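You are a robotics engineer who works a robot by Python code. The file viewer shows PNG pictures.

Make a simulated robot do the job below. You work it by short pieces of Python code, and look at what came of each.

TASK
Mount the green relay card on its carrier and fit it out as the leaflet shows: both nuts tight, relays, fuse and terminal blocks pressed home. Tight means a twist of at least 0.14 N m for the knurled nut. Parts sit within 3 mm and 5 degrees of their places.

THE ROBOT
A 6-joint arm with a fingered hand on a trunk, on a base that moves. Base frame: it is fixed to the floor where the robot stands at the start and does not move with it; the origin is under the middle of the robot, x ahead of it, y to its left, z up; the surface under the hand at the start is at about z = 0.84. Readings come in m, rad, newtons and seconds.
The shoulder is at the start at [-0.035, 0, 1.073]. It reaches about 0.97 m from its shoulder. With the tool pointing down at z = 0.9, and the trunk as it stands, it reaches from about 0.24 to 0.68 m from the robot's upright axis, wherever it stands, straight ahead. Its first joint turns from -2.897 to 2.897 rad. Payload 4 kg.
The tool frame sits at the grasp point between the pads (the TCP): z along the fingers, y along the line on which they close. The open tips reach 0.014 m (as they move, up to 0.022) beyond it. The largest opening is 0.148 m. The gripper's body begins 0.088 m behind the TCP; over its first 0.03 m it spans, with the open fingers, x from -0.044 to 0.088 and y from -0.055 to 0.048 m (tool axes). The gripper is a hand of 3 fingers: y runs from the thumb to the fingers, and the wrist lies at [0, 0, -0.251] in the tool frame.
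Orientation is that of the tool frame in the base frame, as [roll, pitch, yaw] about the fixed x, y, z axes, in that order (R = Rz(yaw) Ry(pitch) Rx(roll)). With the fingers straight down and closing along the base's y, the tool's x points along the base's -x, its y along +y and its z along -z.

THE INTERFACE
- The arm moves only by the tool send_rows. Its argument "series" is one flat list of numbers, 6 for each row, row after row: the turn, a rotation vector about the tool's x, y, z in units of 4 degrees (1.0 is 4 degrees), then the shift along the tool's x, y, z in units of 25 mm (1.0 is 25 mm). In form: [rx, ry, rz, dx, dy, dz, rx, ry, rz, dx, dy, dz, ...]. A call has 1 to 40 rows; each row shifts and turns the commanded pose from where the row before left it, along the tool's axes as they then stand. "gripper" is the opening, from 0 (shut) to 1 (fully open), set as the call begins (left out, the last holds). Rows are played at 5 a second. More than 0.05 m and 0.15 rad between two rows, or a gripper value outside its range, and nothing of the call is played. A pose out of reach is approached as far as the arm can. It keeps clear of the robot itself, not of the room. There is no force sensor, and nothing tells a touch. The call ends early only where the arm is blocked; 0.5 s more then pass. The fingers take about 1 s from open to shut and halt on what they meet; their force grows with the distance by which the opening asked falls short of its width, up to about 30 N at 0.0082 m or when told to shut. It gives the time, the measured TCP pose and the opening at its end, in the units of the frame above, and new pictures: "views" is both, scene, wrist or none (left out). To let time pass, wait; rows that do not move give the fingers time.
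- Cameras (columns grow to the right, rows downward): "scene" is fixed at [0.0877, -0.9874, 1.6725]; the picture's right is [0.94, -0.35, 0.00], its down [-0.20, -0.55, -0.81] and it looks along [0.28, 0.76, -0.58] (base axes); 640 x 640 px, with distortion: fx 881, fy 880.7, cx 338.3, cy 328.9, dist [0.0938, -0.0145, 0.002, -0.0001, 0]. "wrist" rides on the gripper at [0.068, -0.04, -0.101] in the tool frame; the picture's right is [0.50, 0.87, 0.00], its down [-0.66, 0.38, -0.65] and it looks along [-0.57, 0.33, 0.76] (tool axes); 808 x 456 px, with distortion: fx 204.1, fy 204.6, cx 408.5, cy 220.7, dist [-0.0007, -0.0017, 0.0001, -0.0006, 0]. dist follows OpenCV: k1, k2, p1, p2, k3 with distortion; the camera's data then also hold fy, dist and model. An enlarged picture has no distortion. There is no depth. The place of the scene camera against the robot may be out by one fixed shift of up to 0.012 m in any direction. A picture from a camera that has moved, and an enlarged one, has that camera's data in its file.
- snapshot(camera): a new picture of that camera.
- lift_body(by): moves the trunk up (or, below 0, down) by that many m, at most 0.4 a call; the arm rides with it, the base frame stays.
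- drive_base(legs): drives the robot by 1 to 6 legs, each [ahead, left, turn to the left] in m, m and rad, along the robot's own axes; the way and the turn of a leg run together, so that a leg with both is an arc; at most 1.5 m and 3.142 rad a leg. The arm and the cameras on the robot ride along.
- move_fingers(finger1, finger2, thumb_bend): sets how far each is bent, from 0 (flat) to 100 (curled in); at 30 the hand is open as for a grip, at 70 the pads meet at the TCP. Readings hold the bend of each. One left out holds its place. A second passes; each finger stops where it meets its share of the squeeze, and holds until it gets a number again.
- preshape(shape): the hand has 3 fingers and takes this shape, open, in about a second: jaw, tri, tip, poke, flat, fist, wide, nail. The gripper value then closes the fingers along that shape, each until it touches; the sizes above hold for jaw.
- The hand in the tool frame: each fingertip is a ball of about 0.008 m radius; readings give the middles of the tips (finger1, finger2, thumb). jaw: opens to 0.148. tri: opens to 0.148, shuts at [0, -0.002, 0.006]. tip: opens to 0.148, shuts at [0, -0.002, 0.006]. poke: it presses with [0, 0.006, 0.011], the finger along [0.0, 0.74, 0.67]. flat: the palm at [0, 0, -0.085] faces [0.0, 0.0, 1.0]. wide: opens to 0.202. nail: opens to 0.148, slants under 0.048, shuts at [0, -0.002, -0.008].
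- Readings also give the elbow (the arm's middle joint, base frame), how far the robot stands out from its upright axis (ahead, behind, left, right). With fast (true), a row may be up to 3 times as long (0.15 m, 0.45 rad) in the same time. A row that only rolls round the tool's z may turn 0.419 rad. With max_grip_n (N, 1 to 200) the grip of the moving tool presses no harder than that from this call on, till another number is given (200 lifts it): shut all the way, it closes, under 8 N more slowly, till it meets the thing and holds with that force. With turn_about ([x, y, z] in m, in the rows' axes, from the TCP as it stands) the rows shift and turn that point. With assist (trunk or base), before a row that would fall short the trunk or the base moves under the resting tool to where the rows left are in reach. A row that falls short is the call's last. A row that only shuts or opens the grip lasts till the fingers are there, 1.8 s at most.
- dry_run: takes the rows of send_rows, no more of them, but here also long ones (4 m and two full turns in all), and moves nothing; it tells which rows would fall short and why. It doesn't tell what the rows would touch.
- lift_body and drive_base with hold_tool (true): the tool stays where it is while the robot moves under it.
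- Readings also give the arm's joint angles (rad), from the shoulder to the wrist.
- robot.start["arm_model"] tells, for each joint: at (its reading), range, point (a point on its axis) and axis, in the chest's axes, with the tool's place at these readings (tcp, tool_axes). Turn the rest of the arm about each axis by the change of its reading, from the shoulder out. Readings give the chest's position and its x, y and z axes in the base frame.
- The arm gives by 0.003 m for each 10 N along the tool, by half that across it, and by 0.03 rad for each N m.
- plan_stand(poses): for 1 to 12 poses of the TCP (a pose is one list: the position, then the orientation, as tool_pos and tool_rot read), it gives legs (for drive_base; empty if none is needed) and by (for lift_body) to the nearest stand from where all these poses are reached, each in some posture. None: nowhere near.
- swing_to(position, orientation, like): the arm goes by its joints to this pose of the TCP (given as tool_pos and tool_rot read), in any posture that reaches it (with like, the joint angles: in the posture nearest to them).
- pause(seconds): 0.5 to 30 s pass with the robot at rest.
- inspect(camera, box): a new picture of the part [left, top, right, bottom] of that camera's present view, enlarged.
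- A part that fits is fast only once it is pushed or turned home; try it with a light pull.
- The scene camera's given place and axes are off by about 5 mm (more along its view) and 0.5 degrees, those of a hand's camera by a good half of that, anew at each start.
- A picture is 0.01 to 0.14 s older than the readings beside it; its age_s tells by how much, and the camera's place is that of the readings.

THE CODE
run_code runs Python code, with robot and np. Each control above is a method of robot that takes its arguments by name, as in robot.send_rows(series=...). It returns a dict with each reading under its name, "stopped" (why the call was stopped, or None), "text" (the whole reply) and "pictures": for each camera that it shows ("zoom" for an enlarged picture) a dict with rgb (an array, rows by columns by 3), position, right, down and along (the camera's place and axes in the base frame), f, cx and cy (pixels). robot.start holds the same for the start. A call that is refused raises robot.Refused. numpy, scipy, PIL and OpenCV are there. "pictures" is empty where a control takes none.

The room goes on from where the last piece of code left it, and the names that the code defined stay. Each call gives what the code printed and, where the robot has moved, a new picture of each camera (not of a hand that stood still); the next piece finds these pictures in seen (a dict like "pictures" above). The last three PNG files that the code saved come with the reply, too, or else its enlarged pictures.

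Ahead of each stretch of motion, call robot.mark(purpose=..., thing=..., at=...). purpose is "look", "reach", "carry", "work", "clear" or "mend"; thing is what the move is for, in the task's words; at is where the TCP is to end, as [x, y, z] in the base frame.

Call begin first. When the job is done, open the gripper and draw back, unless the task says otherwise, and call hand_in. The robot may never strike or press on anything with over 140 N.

Request:
begin()

```text
The code runs in /workdir/runs/start0.
time: 0.0
tool_pos: [0.3162, 0.1397, 1.1544]
tool_rot: [3.141, 0.0, 3.141]
grip_width: 0.1481
shape: jaw
bend: [30.0, 30.0, 30.0]
fingertips: [[0.0708, 0.0405, 0.0056], [-0.0703, 0.0421, 0.0067], [0.0005, -0.0819, 0.0065]]
joint angles: [-0.45, -0.169, 0.0, 1.819, -0.075, 1.34, -1.108]
elbow: [0.0081, -0.0108, 1.445]
trunk travel left (down, up): [-0.225, 0.092]
robot x, y, heading: [-0.0007, 0.0035, 0.003]
stands out: [0.399, 0.302, 0.355, 0.26]
chest position: [-0.0648, -0.0008, 1.0786]
chest axes: [[0.9857, 0.0, -0.1686], [0.0, 1.0, 0.0], [0.1686, 0.0, 0.9857]]
at 0 s; pictures: scene, wrist
```

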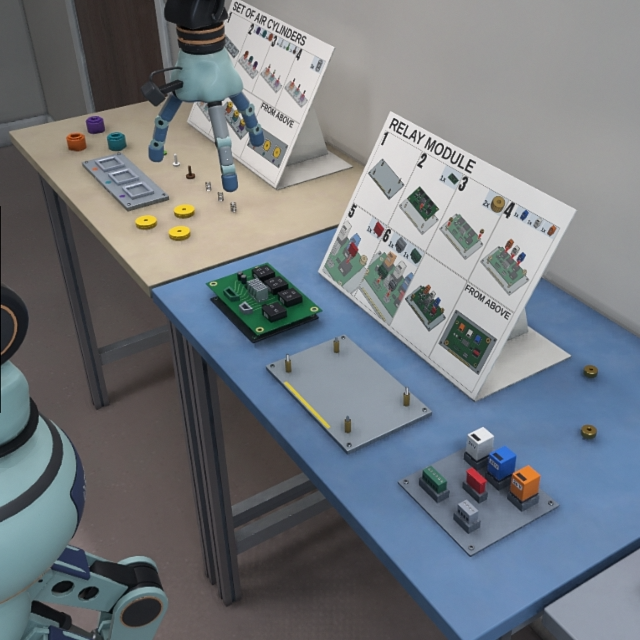

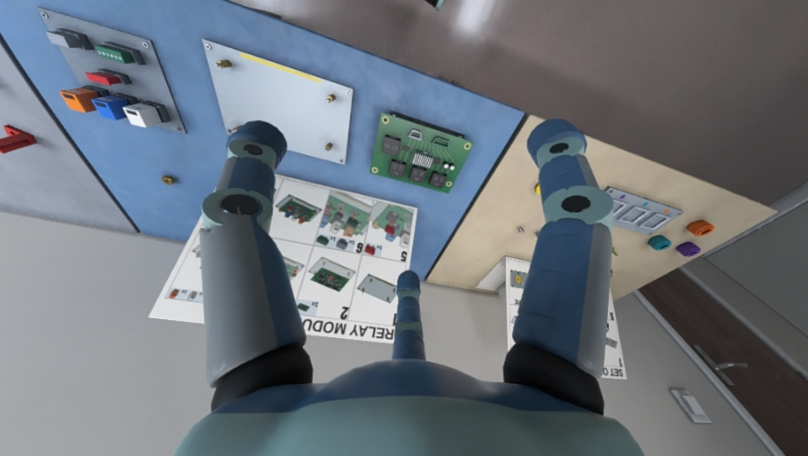

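```python
from PIL import Image
import json
print(robot.start.keys())
print(robot.start['arm_model'])
def zoom(cam, box, name):
    r = robot.inspect(camera=cam, box=box)
    p = r['pictures']['zoom']
    Image.fromarray(p['rgb']).save(name)
    print({k:v for k,v in p.items() if k!='rgb'}, p['rgb'].shape)
    return p
z1=zoom('scene',[315,105,585,405],'a.png')
z2=zoom('scene',[360,130,480,250],'b.png')
z3=zoom('scene',[440,170,570,300],'c.png')
```

```text
dict_keys(['stopped', 'text', 'time', 'tool_pos', 'tool_rot', 'grip_width', 'shape', 'bend', 'fingertips', 'joint angles', 'elbow', 'trunk travel left (down, up)', 'robot x, y, heading', 'stands out', 'chest position', 'chest axes', 'pictures', 'arm_model'])
{'at': [-0.45064, -0.16965, 0.0, 1.81793, -0.07557, 1.34094, -1.10846], 'range': [[-2.86234, 2.86234], [-1.46608, 2.05949], [0.0, 0.0], [0.03491, 2.56563], [-2.86234, 2.86234], [-2.00713, 2.00713], [-3.00197, 3.00197]], 'point': [[0.03, 0.0, -0.1675], [0.03, 0.0, 0.0], [0.0129, -0.0083, 0.1107], [0.0069, -0.0112, 0.3754], [0.1088, 0.0381, 0.4048], [0.3197, 0.1402, 0.3865], [0.3315, 0.1402, 0.3175]], 'axis': [[0.0, 0.0, -1.0], [-0.4356, 0.9002, 0.0], [0.0, 0.0, 0.0], [-0.4356, 0.9002, 0.0], [0.8974, 0.4343, -0.0776], [-0.4396, 0.895, -0.0752], [0.1687, 0.0, -0.9857]], 'slides': [False, False, False, False, False, False, False], 'tcp': [0.362, 0.1402, 0.1395], 'tool_axes': [[-0.9857, 0.0, -0.1687], [0.0, 1.0, 0.0], [0.1687, 0.0, -0.9857]]}
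{'position': array([ 0.0877, -0.9874,  1.6725]), 'right': array([ 0.9371, -0.3491,  0.    ]), 'down': array([-0.204 , -0.5477, -0.8114]), 'along': array([ 0.2832,  0.7604, -0.5845]), 'f': 1885.9, 'cx': 82.7, 'cy': 477.1, 'age_s': 0.073} (640, 640, 3)
{'position': array([ 0.0877, -0.9874,  1.6725]), 'right': array([ 0.9371, -0.3491,  0.    ]), 'down': array([-0.204 , -0.5477, -0.8114]), 'along': array([ 0.2832,  0.7604, -0.5845]), 'f': 4709.6, 'cx': -115.5, 'cy': 1060.4, 'age_s': 0.073} (640, 640, 3)
{'position': array([ 0.0877, -0.9874,  1.6725]), 'right': array([ 0.9371, -0.3491,  0.    ]), 'down': array([-0.204 , -0.5477, -0.8114]), 'along': array([ 0.2832,  0.7604, -0.5845]), 'f': 4349.2, 'cx': -498.7, 'cy': 782.3, 'age_s': 0.073} (640, 640, 3)
at 0 s; pictures: a.png, b.png, c.png
```

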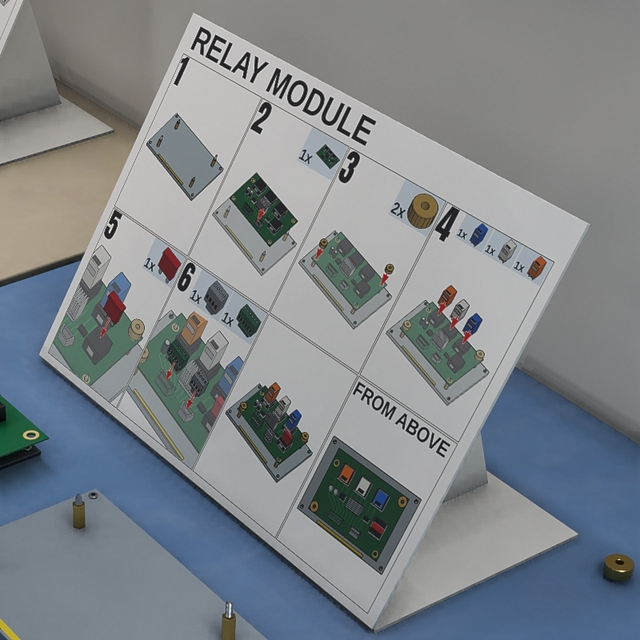

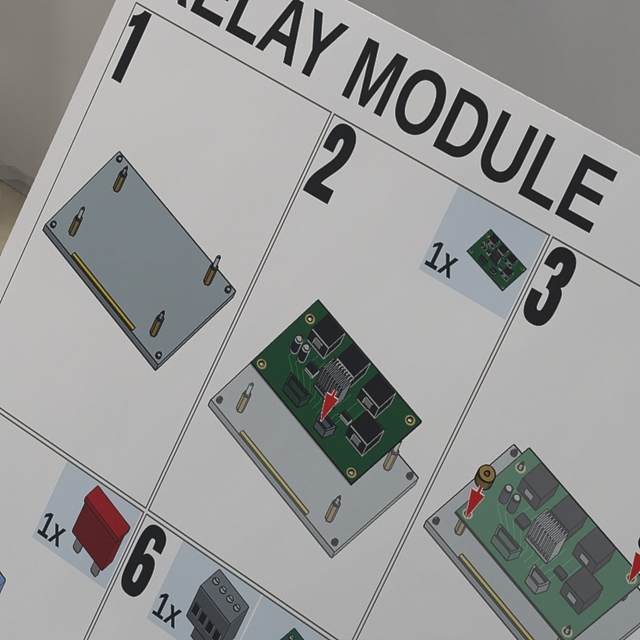

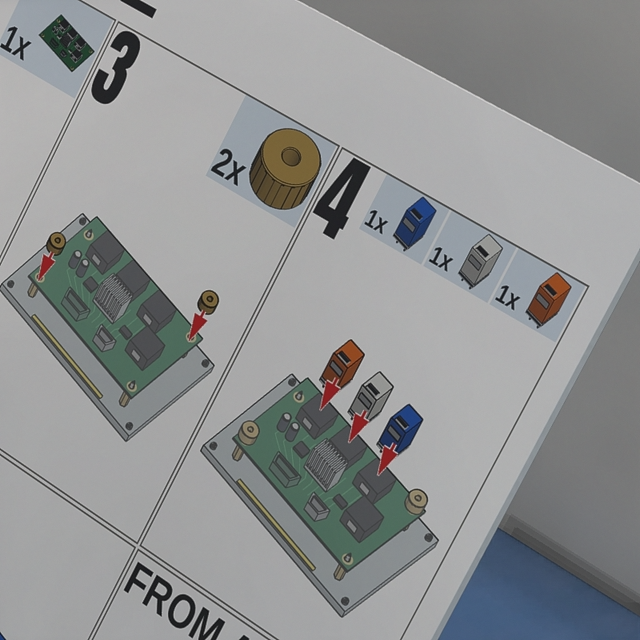

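```python
z1=zoom('scene',[315,205,425,315],'a.png')
z2=zoom('scene',[350,230,460,340],'b.png')
z3=zoom('scene',[420,280,530,390],'c.png')
```

```text
{'position': array([ 0.0877, -0.9874,  1.6725]), 'right': array([ 0.9371, -0.3491,  0.    ]), 'down': array([-0.204 , -0.5477, -0.8114]), 'along': array([ 0.2832,  0.7604, -0.5845]), 'f': 5131.3, 'cx': 135.3, 'cy': 721.0, 'age_s': 0.073} (640, 640, 3)
{'position': array([ 0.0877, -0.9874,  1.6725]), 'right': array([ 0.9371, -0.3491,  0.    ]), 'down': array([-0.204 , -0.5477, -0.8114]), 'along': array([ 0.2832,  0.7604, -0.5845]), 'f': 5127.4, 'cx': -67.5, 'cy': 575.3, 'age_s': 0.073} (640, 640, 3)
{'position': array([ 0.0877, -0.9874,  1.6725]), 'right': array([ 0.9371, -0.3491,  0.    ]), 'down': array([-0.204 , -0.5477, -0.8114]), 'along': array([ 0.2832,  0.7604, -0.5845]), 'f': 5131.3, 'cx': -473.3, 'cy': 284.5, 'age_s': 0.073} (640, 640, 3)
at 0 s; pictures: a.png, b.png, c.png
```

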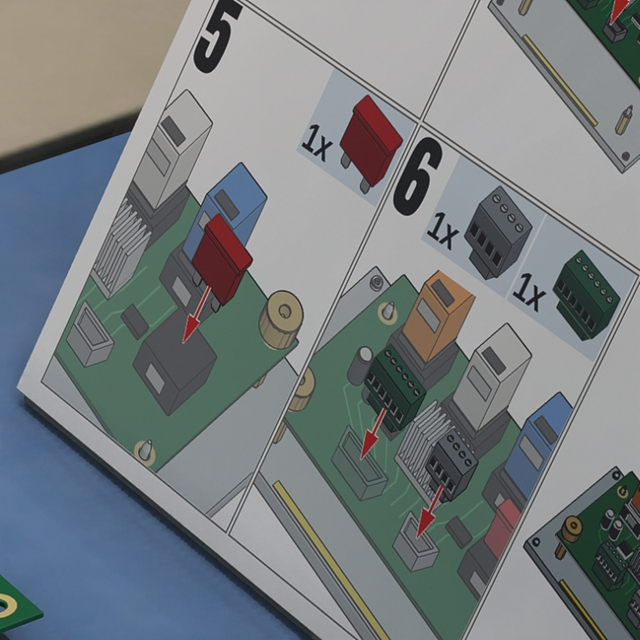

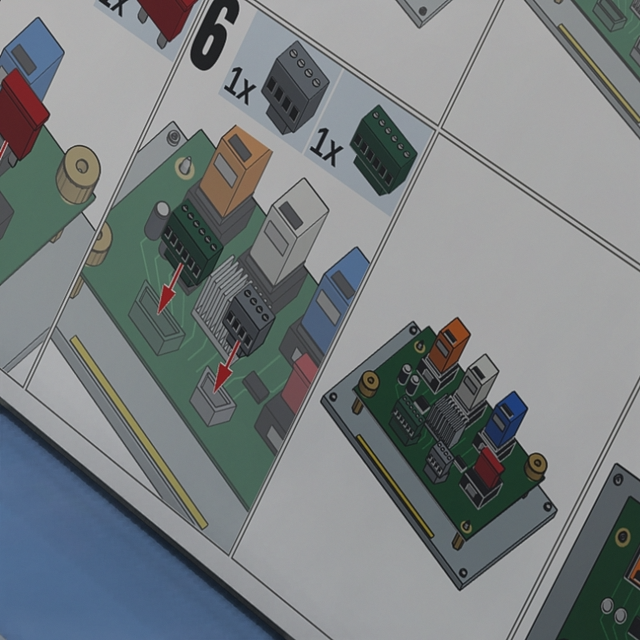

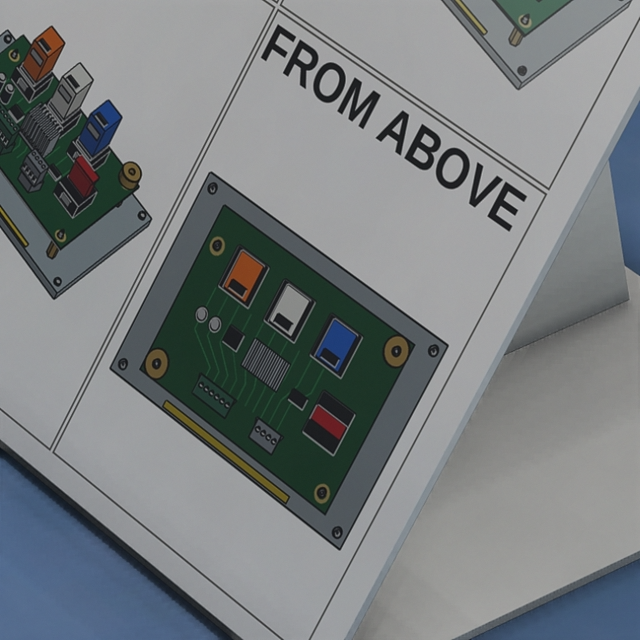

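```python
zc=zoom('scene',[200,235,330,365],'a.png')
zk=zoom('scene',[260,305,440,485],'b.png')
zt=zoom('scene',[395,405,565,575],'c.png')
```

```text
{'position': array([ 0.0877, -0.9874,  1.6725]), 'right': array([ 0.9371, -0.3491,  0.    ]), 'down': array([-0.204 , -0.5477, -0.8114]), 'along': array([ 0.2832,  0.7604, -0.5845]), 'f': 4338.1, 'cx': 679.9, 'cy': 462.1, 'age_s': 0.073} (640, 640, 3)
{'position': array([ 0.0877, -0.9874,  1.6725]), 'right': array([ 0.9371, -0.3491,  0.    ]), 'down': array([-0.204 , -0.5477, -0.8114]), 'along': array([ 0.2832,  0.7604, -0.5845]), 'f': 3136.8, 'cx': 278.4, 'cy': 85.6, 'age_s': 0.073} (640, 640, 3)
{'position': array([ 0.0877, -0.9874,  1.6725]), 'right': array([ 0.9371, -0.3491,  0.    ]), 'down': array([-0.204 , -0.5477, -0.8114]), 'along': array([ 0.2832,  0.7604, -0.5845]), 'f': 3338.1, 'cx': -213.0, 'cy': -285.2, 'age_s': 0.073} (640, 640, 3)
at 0 s; pictures: a.png, b.png, c.png
```

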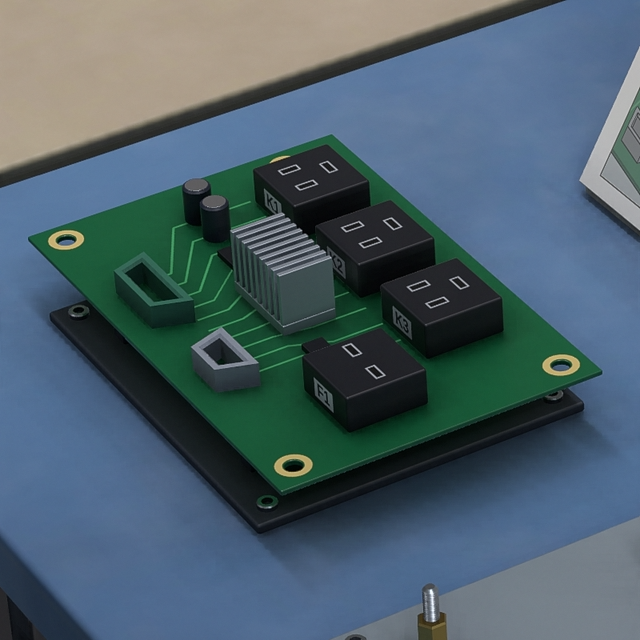

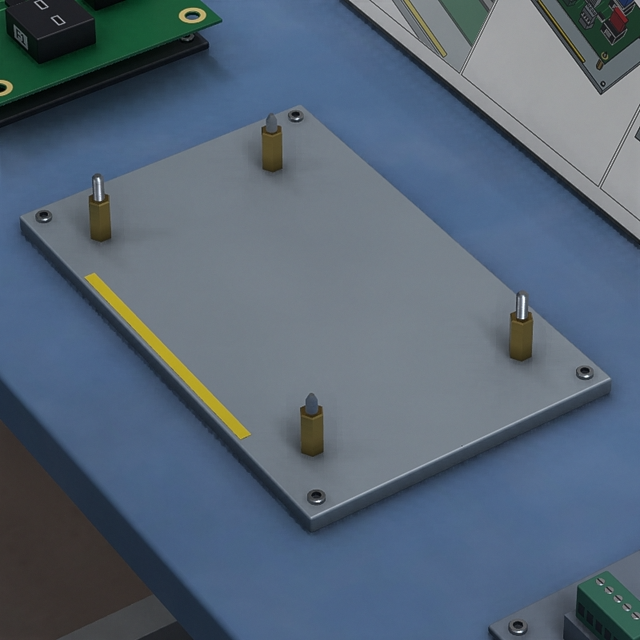

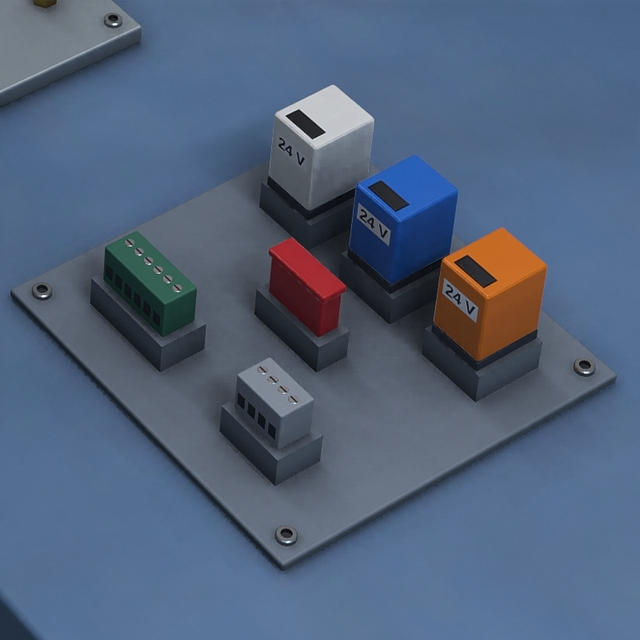

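```python
zn=zoom('scene',[540,350,640,450],'a.png')
wc=zoom('wrist',[360,90,480,210],'b.png')
wk=zoom('wrist',[190,20,370,200],'c.png')
print(robot.start['pictures']['wrist'].keys())
for c in ('scene','wrist'):
    print({k:v for k,v in robot.start['pictures'][c].items() if k!='rgb'})
```

```text
{'position': array([ 0.0877, -0.9874,  1.6725]), 'right': array([ 0.9371, -0.3491,  0.    ]), 'down': array([-0.204 , -0.5477, -0.8114]), 'along': array([ 0.2832,  0.7604, -0.5845]), 'f': 5668.9, 'cx': -1284.9, 'cy': -133.1, 'age_s': 0.073} (640, 640, 3)
{'position': array([0.2467, 0.1009, 1.254 ]), 'right': array([-4.997e-01,  8.662e-01, -4.000e-04]), 'down': array([0.6553, 0.3783, 0.6538]), 'along': array([ 0.5665,  0.3264, -0.7567]), 'f': 774.8, 'cx': 360.0, 'cy': 495.6, 'age_s': 0.018} (455, 808, 3)
{'position': array([0.2467, 0.1009, 1.254 ]), 'right': array([-4.997e-01,  8.662e-01, -4.000e-04]), 'down': array([0.6553, 0.3783, 0.6538]), 'along': array([ 0.5665,  0.3264, -0.7567]), 'f': 512.9, 'cx': 728.7, 'cy': 507.1, 'age_s': 0.018} (455, 808, 3)
dict_keys(['position', 'right', 'down', 'along', 'f', 'cx', 'cy', 'fy', 'dist', 'model', 'age_s', 'rgb'])
{'position': array([ 0.0877, -0.9874,  1.6725]), 'right': array([ 0.9371, -0.3491,  0.    ]), 'down': array([-0.204 , -0.5477, -0.8114]), 'along': array([ 0.2832,  0.7604, -0.5845]), 'f': 881.0, 'cx': 338.3, 'cy': 328.9, 'fy': 880.7, 'dist': array([ 0.0938, -0.0145,  0.002 , -0.0001,  0.    ]), 'model': 'radial', 'age_s': 0.073}
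{'position': array([0.2467, 0.1009, 1.254 ]), 'right': array([-4.997e-01,  8.662e-01, -4.000e-04]), 'down': array([0.6553, 0.3783, 0.6538]), 'along': array([ 0.5665,  0.3264, -0.7567]), 'f': 204.1, 'cx': 408.5, 'cy': 220.7, 'fy': 204.6, 'dist': array([-0.0007, -0.0017,  0.0001, -0.0006,  0.    ]), 'model': 'radial', 'age_s': 0.018}
at 0 s; pictures: a.png, b.png, c.png
```

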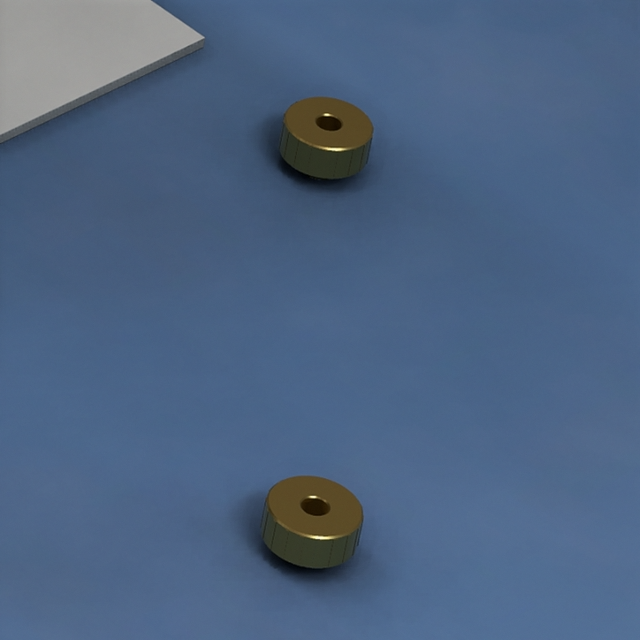

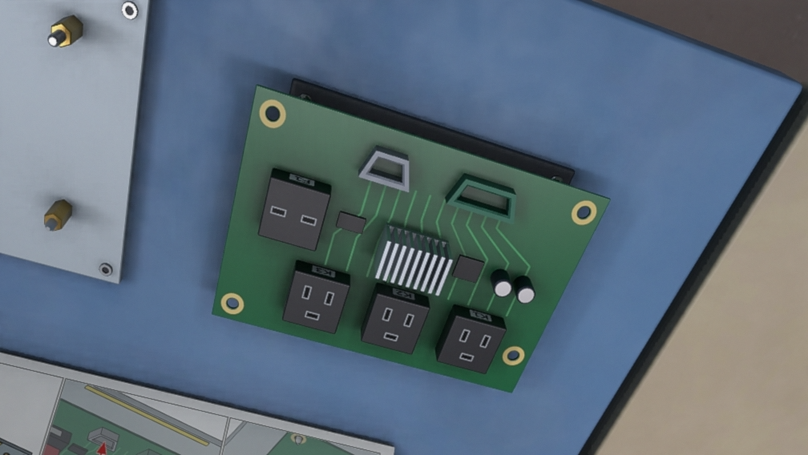

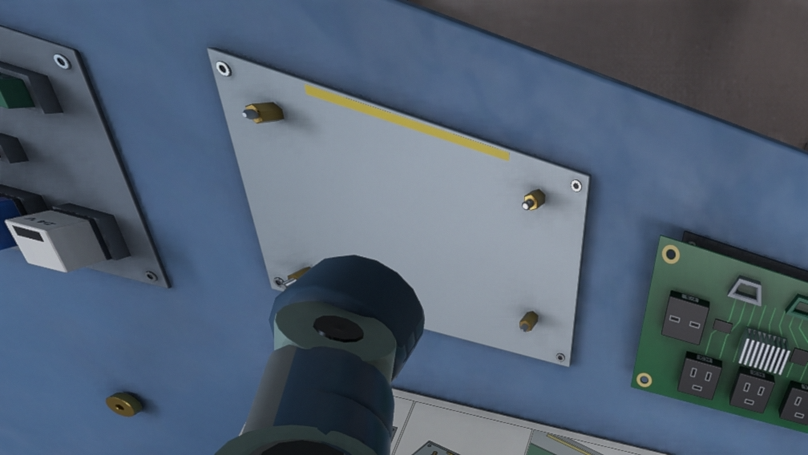

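```python
import cv2
from scipy.spatial.transform import Rotation as Rot
from scipy.optimize import least_squares
np.set_printoptions(precision=4, suppress=True, linewidth=150)
def ray(p,u,v):
    if 'dist' in p and p.get('dist') is not None:
        K=np.array([[p['f'],0,p['cx']],[0,p.get('fy',p['f']),p['cy']],[0,0,1]])
        x,y=cv2.undistortPoints(np.array([[[u,v]]],float),K,np.array(p['dist'],float))[0,0]
    else:
        x,y=(u-p['cx'])/p['f'],(v-p['cy'])/p['f']
    d=x*np.array(p['right'])+y*np.array(p['down'])+np.array(p['along'])
    return np.array(p['position'],float), d/np.linalg.norm(d)
def onz(p,u,v,z):
    o,d=ray(p,u,v); return o+d*(z-o[2])/d[2]
def tri(obs):
    A=np.zeros((3,3));b=np.zeros(3);rs=[]
    for p,u,v in obs:
        o,d=ray(p,u,v);M=np.eye(3)-np.outer(d,d);A+=M;b+=M@o;rs.append((o,M))
    X=np.linalg.solve(A,b)
    return X,[round(float(np.linalg.norm(M@(X-o)))*1000,1) for o,M in rs]
def zm(cam,box,name=None):
    r = robot.inspect(camera=cam, box=box)
    p = r['pictures']['zoom']
    if name: Image.fromarray(p['rgb']).save(name)
    return p
for nm,a,b in [('h_nl',(66,240),(584,212)),('h_nr',(293,465),(272,113)),('h_fr',(561,365),(232,303))]:
    print(nm,tri([(zc,*a),(wc,*b)]))
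for nm,a,b in [('s_nl',(43,216),(576,185)),('s_fl',(296,115),(560,357)),('s_nr',(316,496),(223,68)),('s_fr',(584,372),(278,282)),
  ('tip_nl',(97,176),(525,206)),('tip_fl',(271,115),(523,328)),('tip_nr',(311,395),(246,115))]:
    print(nm,tri([(zk,*a),(wk,*b)]))
wt=zm('wrist',[30,0,200,140],'a.png')
sh=zm('scene',[130,80,280,230],'b.png')
wn=zm('wrist',[60,120,200,240],'c.png')
```

```text
h_nl (array([0.3255, 0.2774, 0.8525]), [5.3, 5.3])
h_nr (array([0.3617, 0.116 , 0.8556]), [4.3, 4.3])
h_fr (array([0.4622, 0.14  , 0.8544]), [3.7, 3.7])
s_nl (array([0.3588, 0.0405, 0.8396]), [4.1, 4.1])
s_fl (array([0.487 , 0.0707, 0.8389]), [3.7, 3.7])
s_nr (array([ 0.4059, -0.166 ,  0.8427]), [3.3, 3.3])
s_fr (array([ 0.5331, -0.1367,  0.8425]), [2.7, 2.7])
tip_nl (array([0.3782, 0.02  , 0.8707]), [3.5, 3.5])
tip_fl (array([0.4636, 0.0404, 0.8655]), [4.1, 4.1])
tip_nr (array([ 0.4144, -0.1385,  0.8686]), [3.1, 3.1])
at 0 s; pictures: a.png, b.png, c.png
```

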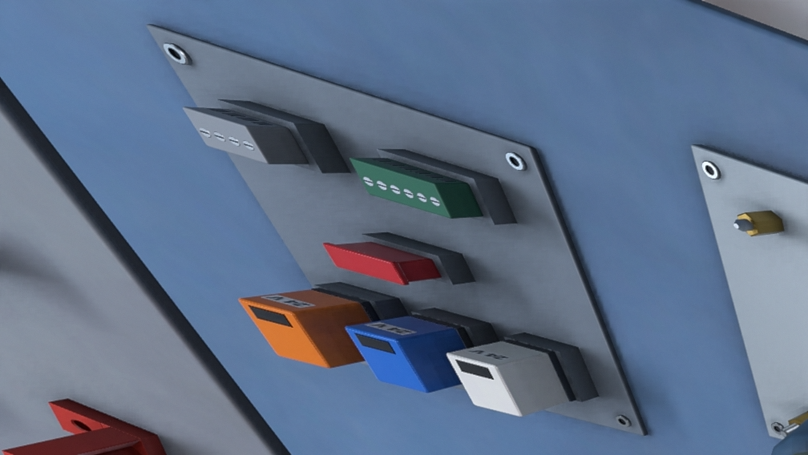

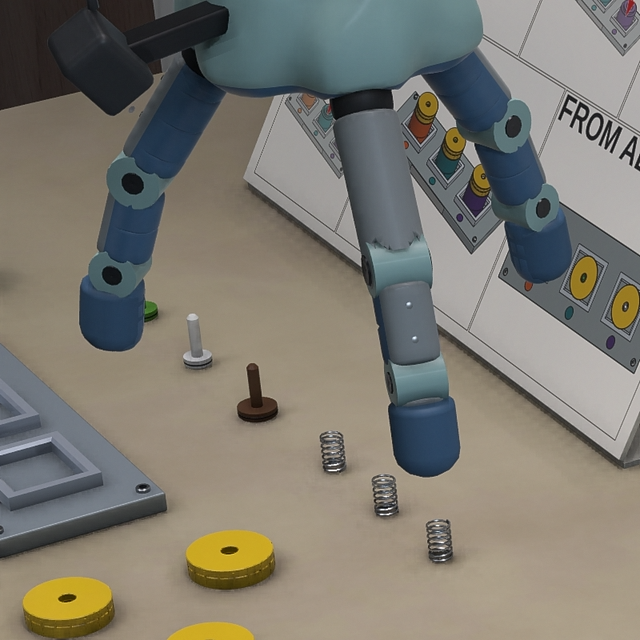

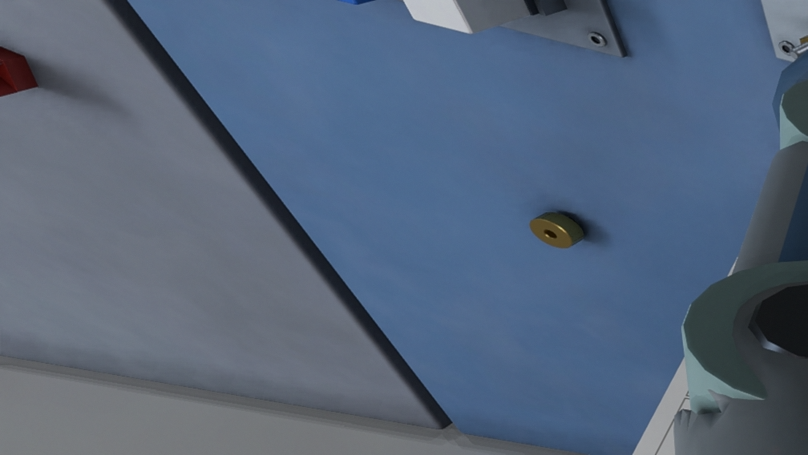

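```python
for nm,a,b in [('t_nl',(42,290),(515,161)),('t_nr',(286,534),(176,53)),
   ('white_nl',(274,113),(519,375)),('white_nr',(317,142),(447,353)),('orange_nr',(480,289),(239,297)),('green_nl',(104,247),(440,186)),('green_nr',(165,305),(350,158))]:
    print(nm,tri([(zt,*a),(wt,*b)]))
print('nutA',tri([(zn,315,505),(wn,550,233)]))
print('nutA z', onz(zn,315,505,0.845),'nutB',onz(zn,328,122,0.845))
S0=robot.start['pictures']['scene'];W0=robot.start['pictures']['wrist']
for nm,u,v in [('leaf bl',319,271),('leaf br',476,400),('foot',571,355),('table corner',152,290),('edge',470,638)]:
    print(nm,onz(S0,u,v,0.835))
print('leaf tl',tri([(S0,390,111),(W0,404,343)]),'tr',tri([(S0,576,209),(W0,149,317)]))
print(robot.plan_stand(poses=[[0.40,0.21,0.88,3.1416,0,3.1416],[0.44,-0.05,0.88,3.1416,0,3.1416],[0.48,-0.38,0.88,3.1416,0,3.1416],[0.72,-0.33,0.85,3.1416,0,3.1416],[0.80,-0.22,0.85,3.1416,0,3.1416]])['text'])
```

```text
t_nl (array([ 0.4522, -0.2533,  0.8396]), [2.8, 2.8])
t_nr (array([ 0.481 , -0.3795,  0.841 ]), [2.5, 2.5])
white_nl (array([ 0.5459, -0.2387,  0.8792]), [2.1, 2.1])
white_nr (array([ 0.5477, -0.2639,  0.8858]), [3.4, 3.4])
orange_nr (array([ 0.5646, -0.3451,  0.8874]), [2.7, 2.7])
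green_nl (array([ 0.4691, -0.2649,  0.8653]), [2.4, 2.4])
green_nr (array([ 0.4761, -0.2975,  0.8665]), [2.4, 2.4])
nutA (array([ 0.7246, -0.257 ,  0.8478]), [2.7, 2.7])
nutA z [ 0.7302 -0.2525  0.845 ] nutB [ 0.8081 -0.1394  0.845 ]
leaf bl [0.523  0.2804 0.835 ]
leaf br [ 0.6198 -0.1342  0.835 ]
foot [ 0.808  -0.0887  0.835 ]
table corner [0.2325 0.3222 0.835 ]
edge [ 0.4273 -0.4844  0.835 ]
leaf tl (array([0.6751, 0.3366, 1.0914]), [0.9, 0.9]) tr (array([ 0.7588, -0.1018,  1.104 ]), [1.1, 1.1])
legs: [[0.225, -0.225, 0.0]]
by: 0.0
at 0 s; pictures: scene, wrist
```

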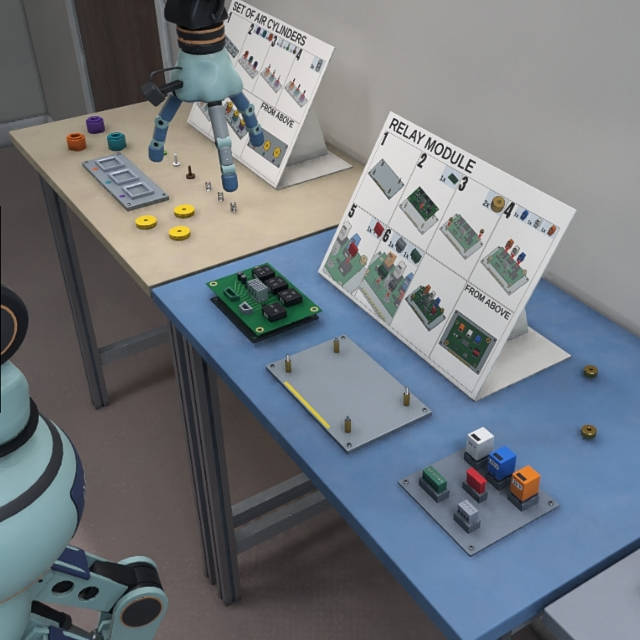

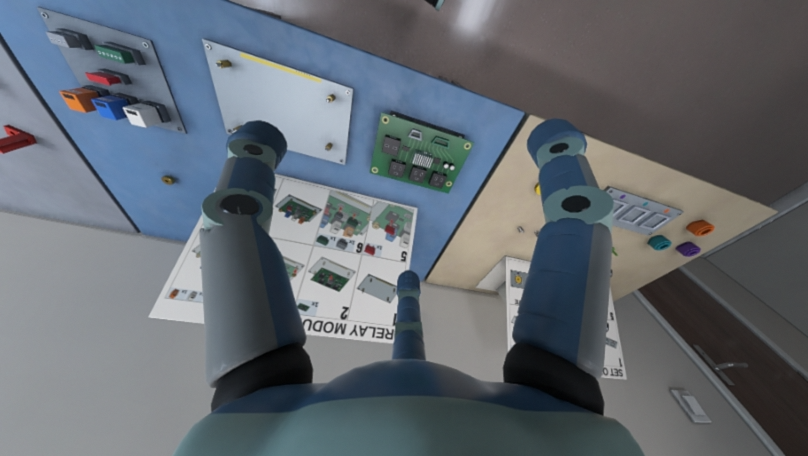

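```python
zb=zoom('scene',[0,280,360,640],'a.png')
zc6=zm('scene',[212,243,318,349],'b.png')
wc6=zm('wrist',[368,108,476,196],'c.png')
print(wc6['f'],wc6['rgb'].shape)
for k in ['tool_pos','tool_rot','fingertips','joint angles','chest position']: print(k,robot.start[k])
r=robot.snapshot(camera='wrist'); print(r['text']); print({k:v for k,v in r['pictures']['wrist'].items() if k!='rgb'})
```

```text
{'position': array([ 0.0877, -0.9874,  1.6725]), 'right': array([ 0.9371, -0.3491,  0.    ]), 'down': array([-0.204 , -0.5477, -0.8114]), 'along': array([ 0.2832,  0.7604, -0.5845]), 'f': 1583.4, 'cx': 599.3, 'cy': 87.9, 'age_s': 0.073} (640, 640, 3)
1057.8 (455, 808, 3)
tool_pos [0.3162, 0.1397, 1.1544]
tool_rot [3.141, 0.0, 3.141]
fingertips [[0.0708, 0.0405, 0.0056], [-0.0703, 0.0421, 0.0067], [0.0005, -0.0819, 0.0065]]
joint angles [-0.45, -0.169, 0.0, 1.819, -0.075, 1.34, -1.108]
chest position [-0.0648, -0.0008, 1.0786]
taken
{'position': array([0.2467, 0.1009, 1.254 ]), 'right': array([-0.4997,  0.8662, -0.0004]), 'down': array([0.6553, 0.3783, 0.6538]), 'along': array([ 0.5665,  0.3264, -0.7567]), 'f': 204.1, 'cx': 408.5, 'cy': 220.7, 'fy': 204.6, 'dist': array([-0.0007, -0.0017,  0.0001, -0.0006,  0.    ]), 'model': 'radial', 'age_s': 0.018}
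at 0 s; pictures: a.png, b.png, c.png
```

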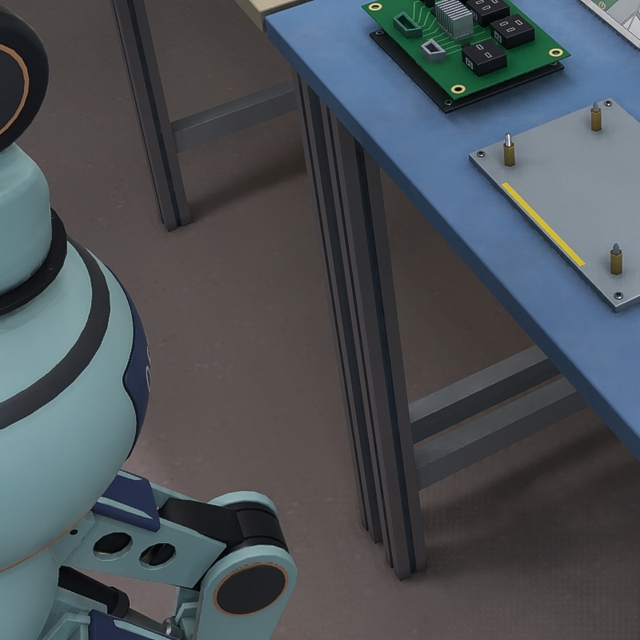

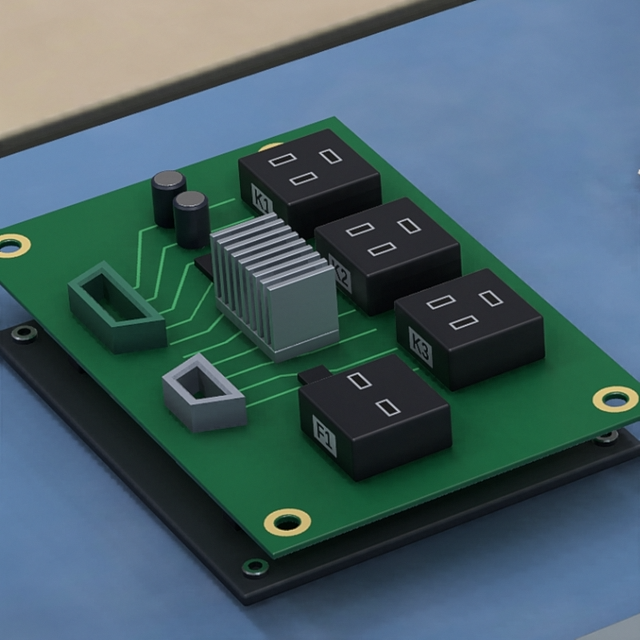

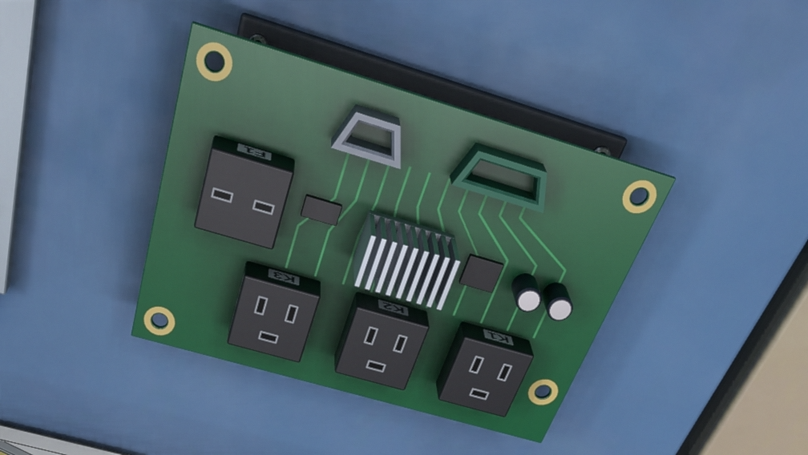

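```python
def Rm(rpy): return Rot.from_euler('xyz',rpy).as_matrix()
def camR(p):
    R=np.array([p['right'],p['down'],p['along']],float).T
    U,_,Vt=np.linalg.svd(R); return U@Vt
def nrm(p,u,v):
    if p.get('dist') is not None:
        K=np.array([[p['f'],0,p['cx']],[0,p.get('fy',p['f']),p['cy']],[0,0,1]])
        return cv2.undistortPoints(np.array([[[u,v]]],float),K,np.array(p['dist'],float))[0,0]
    return np.array([(u-p['cx'])/p['f'],(v-p['cy'])/p['f']])
def iss(p): return abs(p['position'][1]+0.9874)<1e-3 and abs(p['position'][2]-1.6725)<1e-3
def vkey(p): return 'S' if iss(p) else tuple(np.round(np.r_[p['position'],p['along']],4))
OBS=[]
def ob(p,**kw):
    for k,(u,v) in kw.items(): OBS.append((p,k,u,v))
ob(zc,c_hnl=(66,240),c_hnr=(293,465),c_hfr=(561,365),c_nl=(28,236),c_nr=(282,492),c_fr=(602,371),c_fl=(332,135))
ob(wc6,c_hnl=(639,196),c_hnr=(214,61),c_hfr=(159,320),c_nl=(676,178),c_nr=(193,21),c_fr=(132,335),c_fl=(542,442),
   K1a=(505,372),K1b=(476,365),K1c=(479,395),K2a=(401,343),K2b=(371,336),K2c=(376,367),K3a=(291,313),K3b=(261,305),K3c=(268,338),F1a=(263,207),F1b=(221,195),
   hs_nl=(459,261),hs_nr=(371,236),hs_fr=(356,287),hs_fl=(442,309),cap1=(560,309),cap2=(529,300),
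   gs_nl=(546,175),gs_nr=(477,154),gs_fr=(451,181),gs_fl=(543,211),ys_nl=(400,125),ys_nr=(355,112),ys_fr=(332,147),ys_fl=(400,167))
ob(zc6,K1a=(282,160),K1b=(303,179),K1c=(330,156),K2a=(359,230),K2b=(381,249),K2c=(409,226),K3a=(441,302),K3b=(463,322),K3c=(490,298),F1a=(359,381),F1b=(388,406),
   hs_nl=(210,235),hs_nr=(271,291),hs_fr=(335,267),hs_fl=(272,213),cap1=(168,180),cap2=(190,201),
   gs_nl=(68,290),gs_nr=(112,328),gs_fr=(164,317),gs_fl=(104,260),ys_nl=(162,378),ys_nr=(191,405),ys_fr=(244,395),ys_fl=(198,352))
ob(zk,s_nl=(43,216),s_fl=(296,115),s_nr=(316,496),s_fr=(584,372),st_nl=(97,177),pin_fl=(271,116),pin_nr=(311,396))
ob(wk,s_nl=(576,185),s_fl=(560,357),s_nr=(223,68),s_fr=(278,282),st_nl=(525,206),pin_fl=(523,328),pin_nr=(246,115))
ob(zt,t_nl=(42,290),t_nr=(286,534)); ob(wt,t_nl=(515,161),t_nr=(176,53))
ob(zn,nutA=(315,505)); ob(wn,nutA=(550,233))
CAL=dict(s=np.zeros(6),w=np.zeros(6),v={})
def cpose(p,cal=None):
    cal=cal or CAL
    R=camR(p);o=np.array(p['position'],float)
    d=cal['s'] if iss(p) else cal['w']+cal['v'].get(vkey(p),0)
    return R@Rot.from_rotvec(d[:3]).as_matrix(), o+R@d[3:]
def cray(p,u,v):
    R,o=cpose(p);d=R@np.r_[nrm(p,u,v),1];return o,d/np.linalg.norm(d)
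def conz(p,u,v,z):
    o,d=cray(p,u,v); return o+d*(z-o[2])/d[2]
def ctri(obs):
    A=np.zeros((3,3));b=np.zeros(3);rs=[]
    for p,u,v in obs:
        o,d=cray(p,u,v);M=np.eye(3)-np.outer(d,d);A+=M;b+=M@o;rs.append((o,M))
    X=np.linalg.solve(A,b)
    return X,[round(float(np.linalg.norm(M@(X-o)))*1000,2) for o,M in rs]
def proj(p,X):
    R,o=cpose(p);Y=(np.atleast_2d(X)-o)@R
    if p.get('dist') is not None:
        K=np.array([[p['f'],0,p['cx']],[0,p.get('fy',p['f']),p['cy']],[0,0,1]])
        return cv2.projectPoints(Y,np.zeros(3),np.zeros(3),K,np.array(p['dist'],float))[0][:,0]
    return np.c_[Y[:,0]/Y[:,2]*p['f']+p['cx'],Y[:,1]/Y[:,2]*p['f']+p['cy']]
LEVEL=[['c_hnl','c_hnr','c_hfr','c_nl','c_nr','c_fr','c_fl','c_hfl'],['s_nl','s_fl','s_nr','s_fr'],['K1a','K1b','K1c','K2a','K2b','K2c','K3a','K3b','K3c'],['t_nl','t_nr','t_fr','t_fl']]
PT={}
VS=np.array([0.001]*3+[0.0004]*3)
def BA(verbose=True,extra=None):
    cnt={}
    for p,k,u,v in OBS: cnt.setdefault(k,set()).add(vkey(p))
    names=[k for k in cnt if len(cnt[k])>1]
    O=[(p,k,u,v) for p,k,u,v in OBS if k in names]
    views=sorted({vkey(p) for p,*_ in O}-{'S'})
    X0=np.array([ctri([(p,u,v) for p,kk,u,v in O if kk==k])[0] for k in names])
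    vi=np.array([0 if iss(p) else 1+views.index(vkey(p)) for p,*_ in O]); pi=np.array([names.index(k) for _,k,_,_ in O])
    N=np.array([nrm(p,u,v) for p,k,u,v in O]); F=np.array([p['f'] for p,*_ in O])
    R0=np.zeros((len(views)+1,3,3));R0[0]=np.eye(3);o0=np.zeros((len(views)+1,3))
    for (p,*_),i in zip(O,vi): R0[i]=camR(p);o0[i]=p['position']
    nv=len(views)
    def res(x,raw=False):
        s,w,vv,X=x[:6],x[6:12],x[12:12+6*nv].reshape(-1,6),x[12+6*nv:].reshape(-1,3)
        d=np.vstack([s,w+vv]);R=R0@Rot.from_rotvec(d[:,:3]).as_matrix();o=o0+np.einsum('nij,nj->ni',R0,d[:,3:])
        Y=np.einsum('nji,nj->ni',R[vi],X[pi]-o[vi]);e=(Y[:,:2]/Y[:,2:]-N)*F[:,None]
        if raw: return e
        r=[e.ravel()/1.0,s[:3]/0.008,s[3:]/0.009,w[:3]/0.004,w[3:]/0.0025,(vv/VS).ravel()]
        for L in LEVEL:
            ii=[names.index(k) for k in L if k in names]
            if len(ii)>1: r.append((X[ii,2]-X[ii,2].mean())/0.0002)
        if extra: r.append(extra(dict(s=s,w=w,v=dict(zip(views,vv))),dict(zip(names,X))))
        return np.concatenate(r)
    x0=np.r_[CAL['s'],CAL['w'],np.zeros(6*nv),X0.ravel()]
    sol=least_squares(res,x0,x_scale=1e-3,loss='soft_l1',f_scale=2.0)
    x=sol.x;CAL['s']=x[:6];CAL['w']=x[6:12];CAL['v']=dict(zip(views,x[12:12+6*nv].reshape(-1,6)))
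    PT.update(dict(zip(names,x[12+6*nv:].reshape(-1,3))))
    e=res(x,True);en=np.linalg.norm(e,axis=1)
    C=np.linalg.inv(sol.jac.T@sol.jac);sd=np.sqrt(np.diag(C))
    if verbose:
        print('rms px',np.sqrt((e**2).mean()).round(2),'worst',[(O[i][1],int(vi[i]),round(en[i],1)) for i in np.argsort(-en)[:5]])
        print('scene',CAL['s']*1000,'+-',sd[:6]*1000);print('wrist',CAL['w']*1000,'+-',sd[6:12]*1000)
        for k,v in CAL['v'].items(): print(' view',np.array(k[:3]),(v*1000).round(2))
        print('pt sd mm',sd[12+6*nv:].reshape(-1,3).mean(0)*1000)
BA()
cc=(PT['c_hnl']+PT['c_hfr'])/2; d=PT['c_hnl']-PT['c_hnr']; ang=np.arctan2(d[1],d[0])-np.pi/2
print('card',cc,np.degrees(ang))
Rc=Rm([0,0,ang])
for k,X in PT.items(): print(k,X,((X-cc)@Rc*1000).round(1))
```

```text
rms px 0.48 worst [('gs_nl', 1, np.float64(2.2)), ('gs_nr', 1, np.float64(2.0)), ('gs_nl', 0, np.float64(1.9)), ('gs_nr', 0, np.float64(1.7)), ('gs_fr', 1, np.float64(1.6))]
scene [  2.5996 -10.9208   6.1335   4.3299   0.4097   1.0634] +- [2.5342 3.3671 2.9177 5.0527 4.8359 8.6837]
wrist [-1.8802 -0.1916  2.4771  0.2199 -0.1366 -0.2154] +- [3.3873 2.9623 3.1322 2.4728 2.4327 2.4625]
 view [0.2467 0.1009 1.254 ] [-0.11 -0.01  0.15  0.01 -0.   -0.01]
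pt sd mm [3.1715 3.1788 4.267 ]
card [0.3863 0.2069 0.8632] 13.07430009874287
c_hnl [0.3189 0.274  0.8632] [-50.5  80.7  -0. ]
c_hnr [0.3553 0.1169 0.8632] [-50.5 -80.6   0. ]
c_hfr [0.4538 0.1397 0.8632] [ 50.5 -80.7   0. ]
c_nl [0.3071 0.2814 0.8632] [-60.3  90.5  -0. ]
c_nr [0.3479 0.1051 0.8631] [-60.4 -90.5  -0.1]
c_fr [0.4655 0.1325 0.8631] [ 60.3 -90.3  -0.1]
c_fl [0.4243 0.3086 0.8631] [60.  90.5 -0.1]
K1a [0.3979 0.2677 0.8779] [25.  56.6 14.7]
K1b [0.4007 0.2557 0.878 ] [25.1 44.3 14.7]
K1c [0.4113 0.2647 0.878 ] [37.5 50.7 14.7]
K2a [0.4077 0.2245 0.8779] [24.8 12.3 14.7]
K2b [0.4107 0.2128 0.878 ] [25.1  0.2 14.7]
K2c [0.4214 0.2215 0.8779] [37.5  6.3 14.7]
K3a [0.418  0.1811 0.878 ] [ 25.  -32.3  14.8]
K3b [0.4207 0.1695 0.878 ] [ 25.  -44.2  14.8]
K3c [0.4313 0.1783 0.878 ] [ 37.4 -38.   14.8]
F1a [0.3864 0.1526 0.8779] [-12.2 -52.9  14.7]
F1b [0.3899 0.1376 0.8786] [-12.2 -68.3  15.3]
hs_nl [0.3651 0.2222 0.8874] [-17.2  19.7  24.2]
hs_nr [0.3732 0.1897 0.887 ] [-16.6 -13.7  23.7]
hs_fr [0.3927 0.195  0.8869] [  3.5 -13.   23.7]
hs_fl [0.3842 0.2274 0.887 ] [ 2.6 20.5 23.8]
cap1 [0.3653 0.2703 0.877 ] [-6.2 66.6 13.8]
cap2 [0.3683 0.2579 0.8767] [-6.  53.7 13.5]
gs_nl [0.3278 0.237  0.8693] [-50.2  42.6   6.1]
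gs_nr [0.3336 0.2104 0.8718] [-50.6  15.4   8.5]
gs_fr [0.3467 0.2072 0.8739] [-38.5   9.3  10.7]
gs_fl [0.3391 0.2429 0.8728] [-37.9  45.7   9.5]
ys_nl [0.3394 0.1815 0.872 ] [-51.4 -14.1   8.8]
ys_nr [0.3433 0.1656 0.8724] [-51.2 -30.4   9.2]
ys_fr [0.3575 0.1645 0.8728] [-37.6 -34.7   9.6]
ys_fl [0.3515 0.189  0.8728] [-38.   -9.5   9.6]
s_nl [0.3526 0.0425 0.8468] [ -70.  -152.5  -16.4]
s_fl [0.4788 0.0718 0.8468] [  59.5 -152.5  -16.4]
s_nr [ 0.4002 -0.1617  0.8468] [ -69.8 -362.1  -16.4]
s_fr [ 0.5258 -0.1327  0.8469] [  59.1 -362.3  -16.4]
st_nl [0.372  0.0224 0.8767] [ -55.7 -176.5   13.4]
pin_fl [0.4563 0.0421 0.8725] [  30.8 -176.4    9.2]
pin_nr [ 0.4086 -0.1345  0.8724] [ -55.5 -337.6    9.2]
t_nl [ 0.4464 -0.2485  0.8429] [ -44.5 -457.1  -20.3]
t_nr [ 0.4754 -0.3743  0.843 ] [ -44.7 -586.2  -20.2]
nutA [ 0.7158 -0.2526  0.8513] [ 217.  -522.1  -11.9]
at 0 s; pictures: none, as the robot has not moved
```

```python
ST=robot.start
def tool(r): return Rm(r['tool_rot']),np.array(r['tool_pos'])
def tipsW(r):
    R,o=tool(r);return np.array(r['fingertips'])@R.T+o
def draw(p,pts=(),lines=(),balls=(),name='a.png',scale=1,col=(255,0,0)):
    im=np.ascontiguousarray(p['rgb']).copy()
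    if scale!=1: im=cv2.resize(im,None,fx=scale,fy=scale,interpolation=cv2.INTER_CUBIC)
    f=lambda uv:tuple(int(round(((a+0.5)*scale-0.5)*16)) for a in uv)
    for X in pts: cv2.circle(im,f(proj(p,X)[0]),32,col,-1,cv2.LINE_AA,4)
    for L in lines:
        uv=proj(p,np.array(L))
        for a,b in zip(uv[:-1],uv[1:]): cv2.line(im,f(a),f(b),col,1,cv2.LINE_AA,4)
    for X,rad in balls:
        o=cpose(p)[1];d=(X-o)/np.linalg.norm(X-o);a=np.cross(d,[0,0,1]);a/=np.linalg.norm(a);b=np.cross(d,a)
        t=np.linspace(0,2*np.pi,40)[:,None];uv=proj(p,X+rad*(np.cos(t)*a+np.sin(t)*b))
        for a,b in zip(uv[:-1],uv[1:]): cv2.line(im,f(a),f(b),col,1,cv2.LINE_AA,4)
    if name: Image.fromarray(im).save(name)
    return im
T=tipsW(ST)
draw(sh,balls=[(t,0.008) for t in T],name='a.png')
wf=zm('wrist',[180,90,640,350])
draw(wf,balls=[(t,0.008) for t in T],name='b.png')
wf2=zm('wrist',[360,255,460,365])
draw(wf2,balls=[(t,0.008) for t in T],name='c.png')
```

```text
at 0 s; pictures: a.png, b.png, c.png
```

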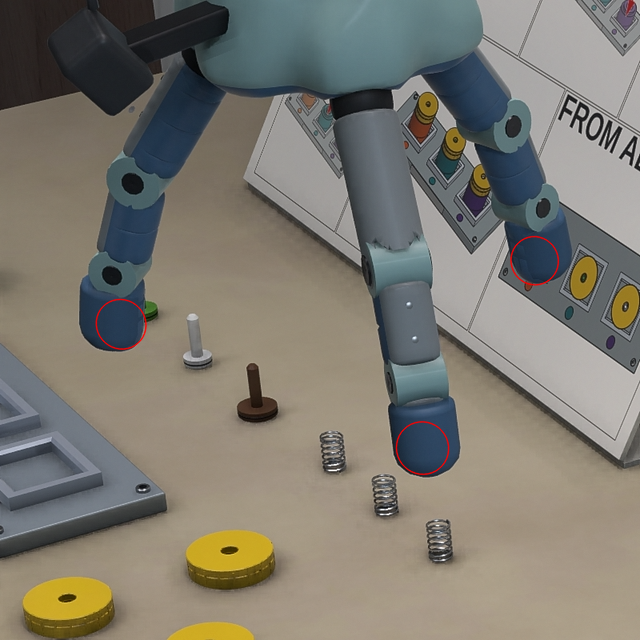

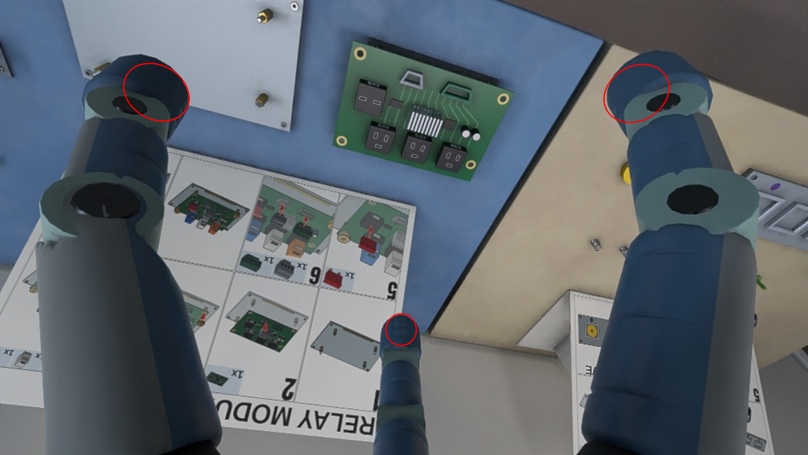

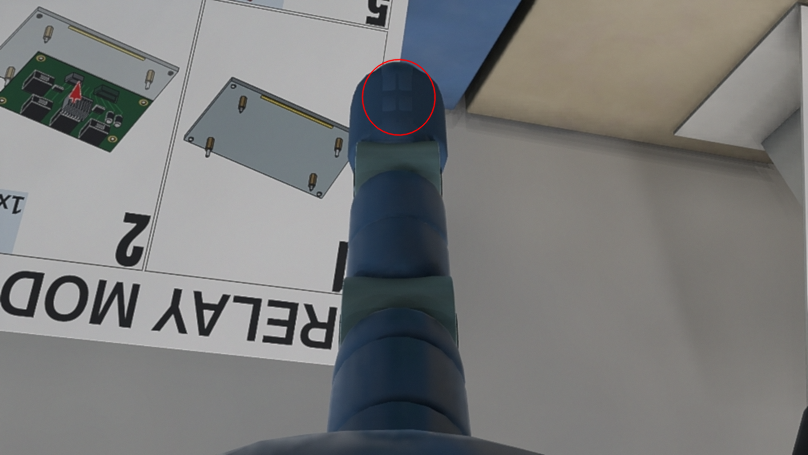

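```python
zt1=zm('scene',[450,415,556,521],'a.png')
zt2=zm('scene',[398,450,504,556],'b.png')
wt1=zm('wrist',[42,22,172,132],'c.png')
```

```text
at 0 s; pictures: a.png, b.png, c.png
```

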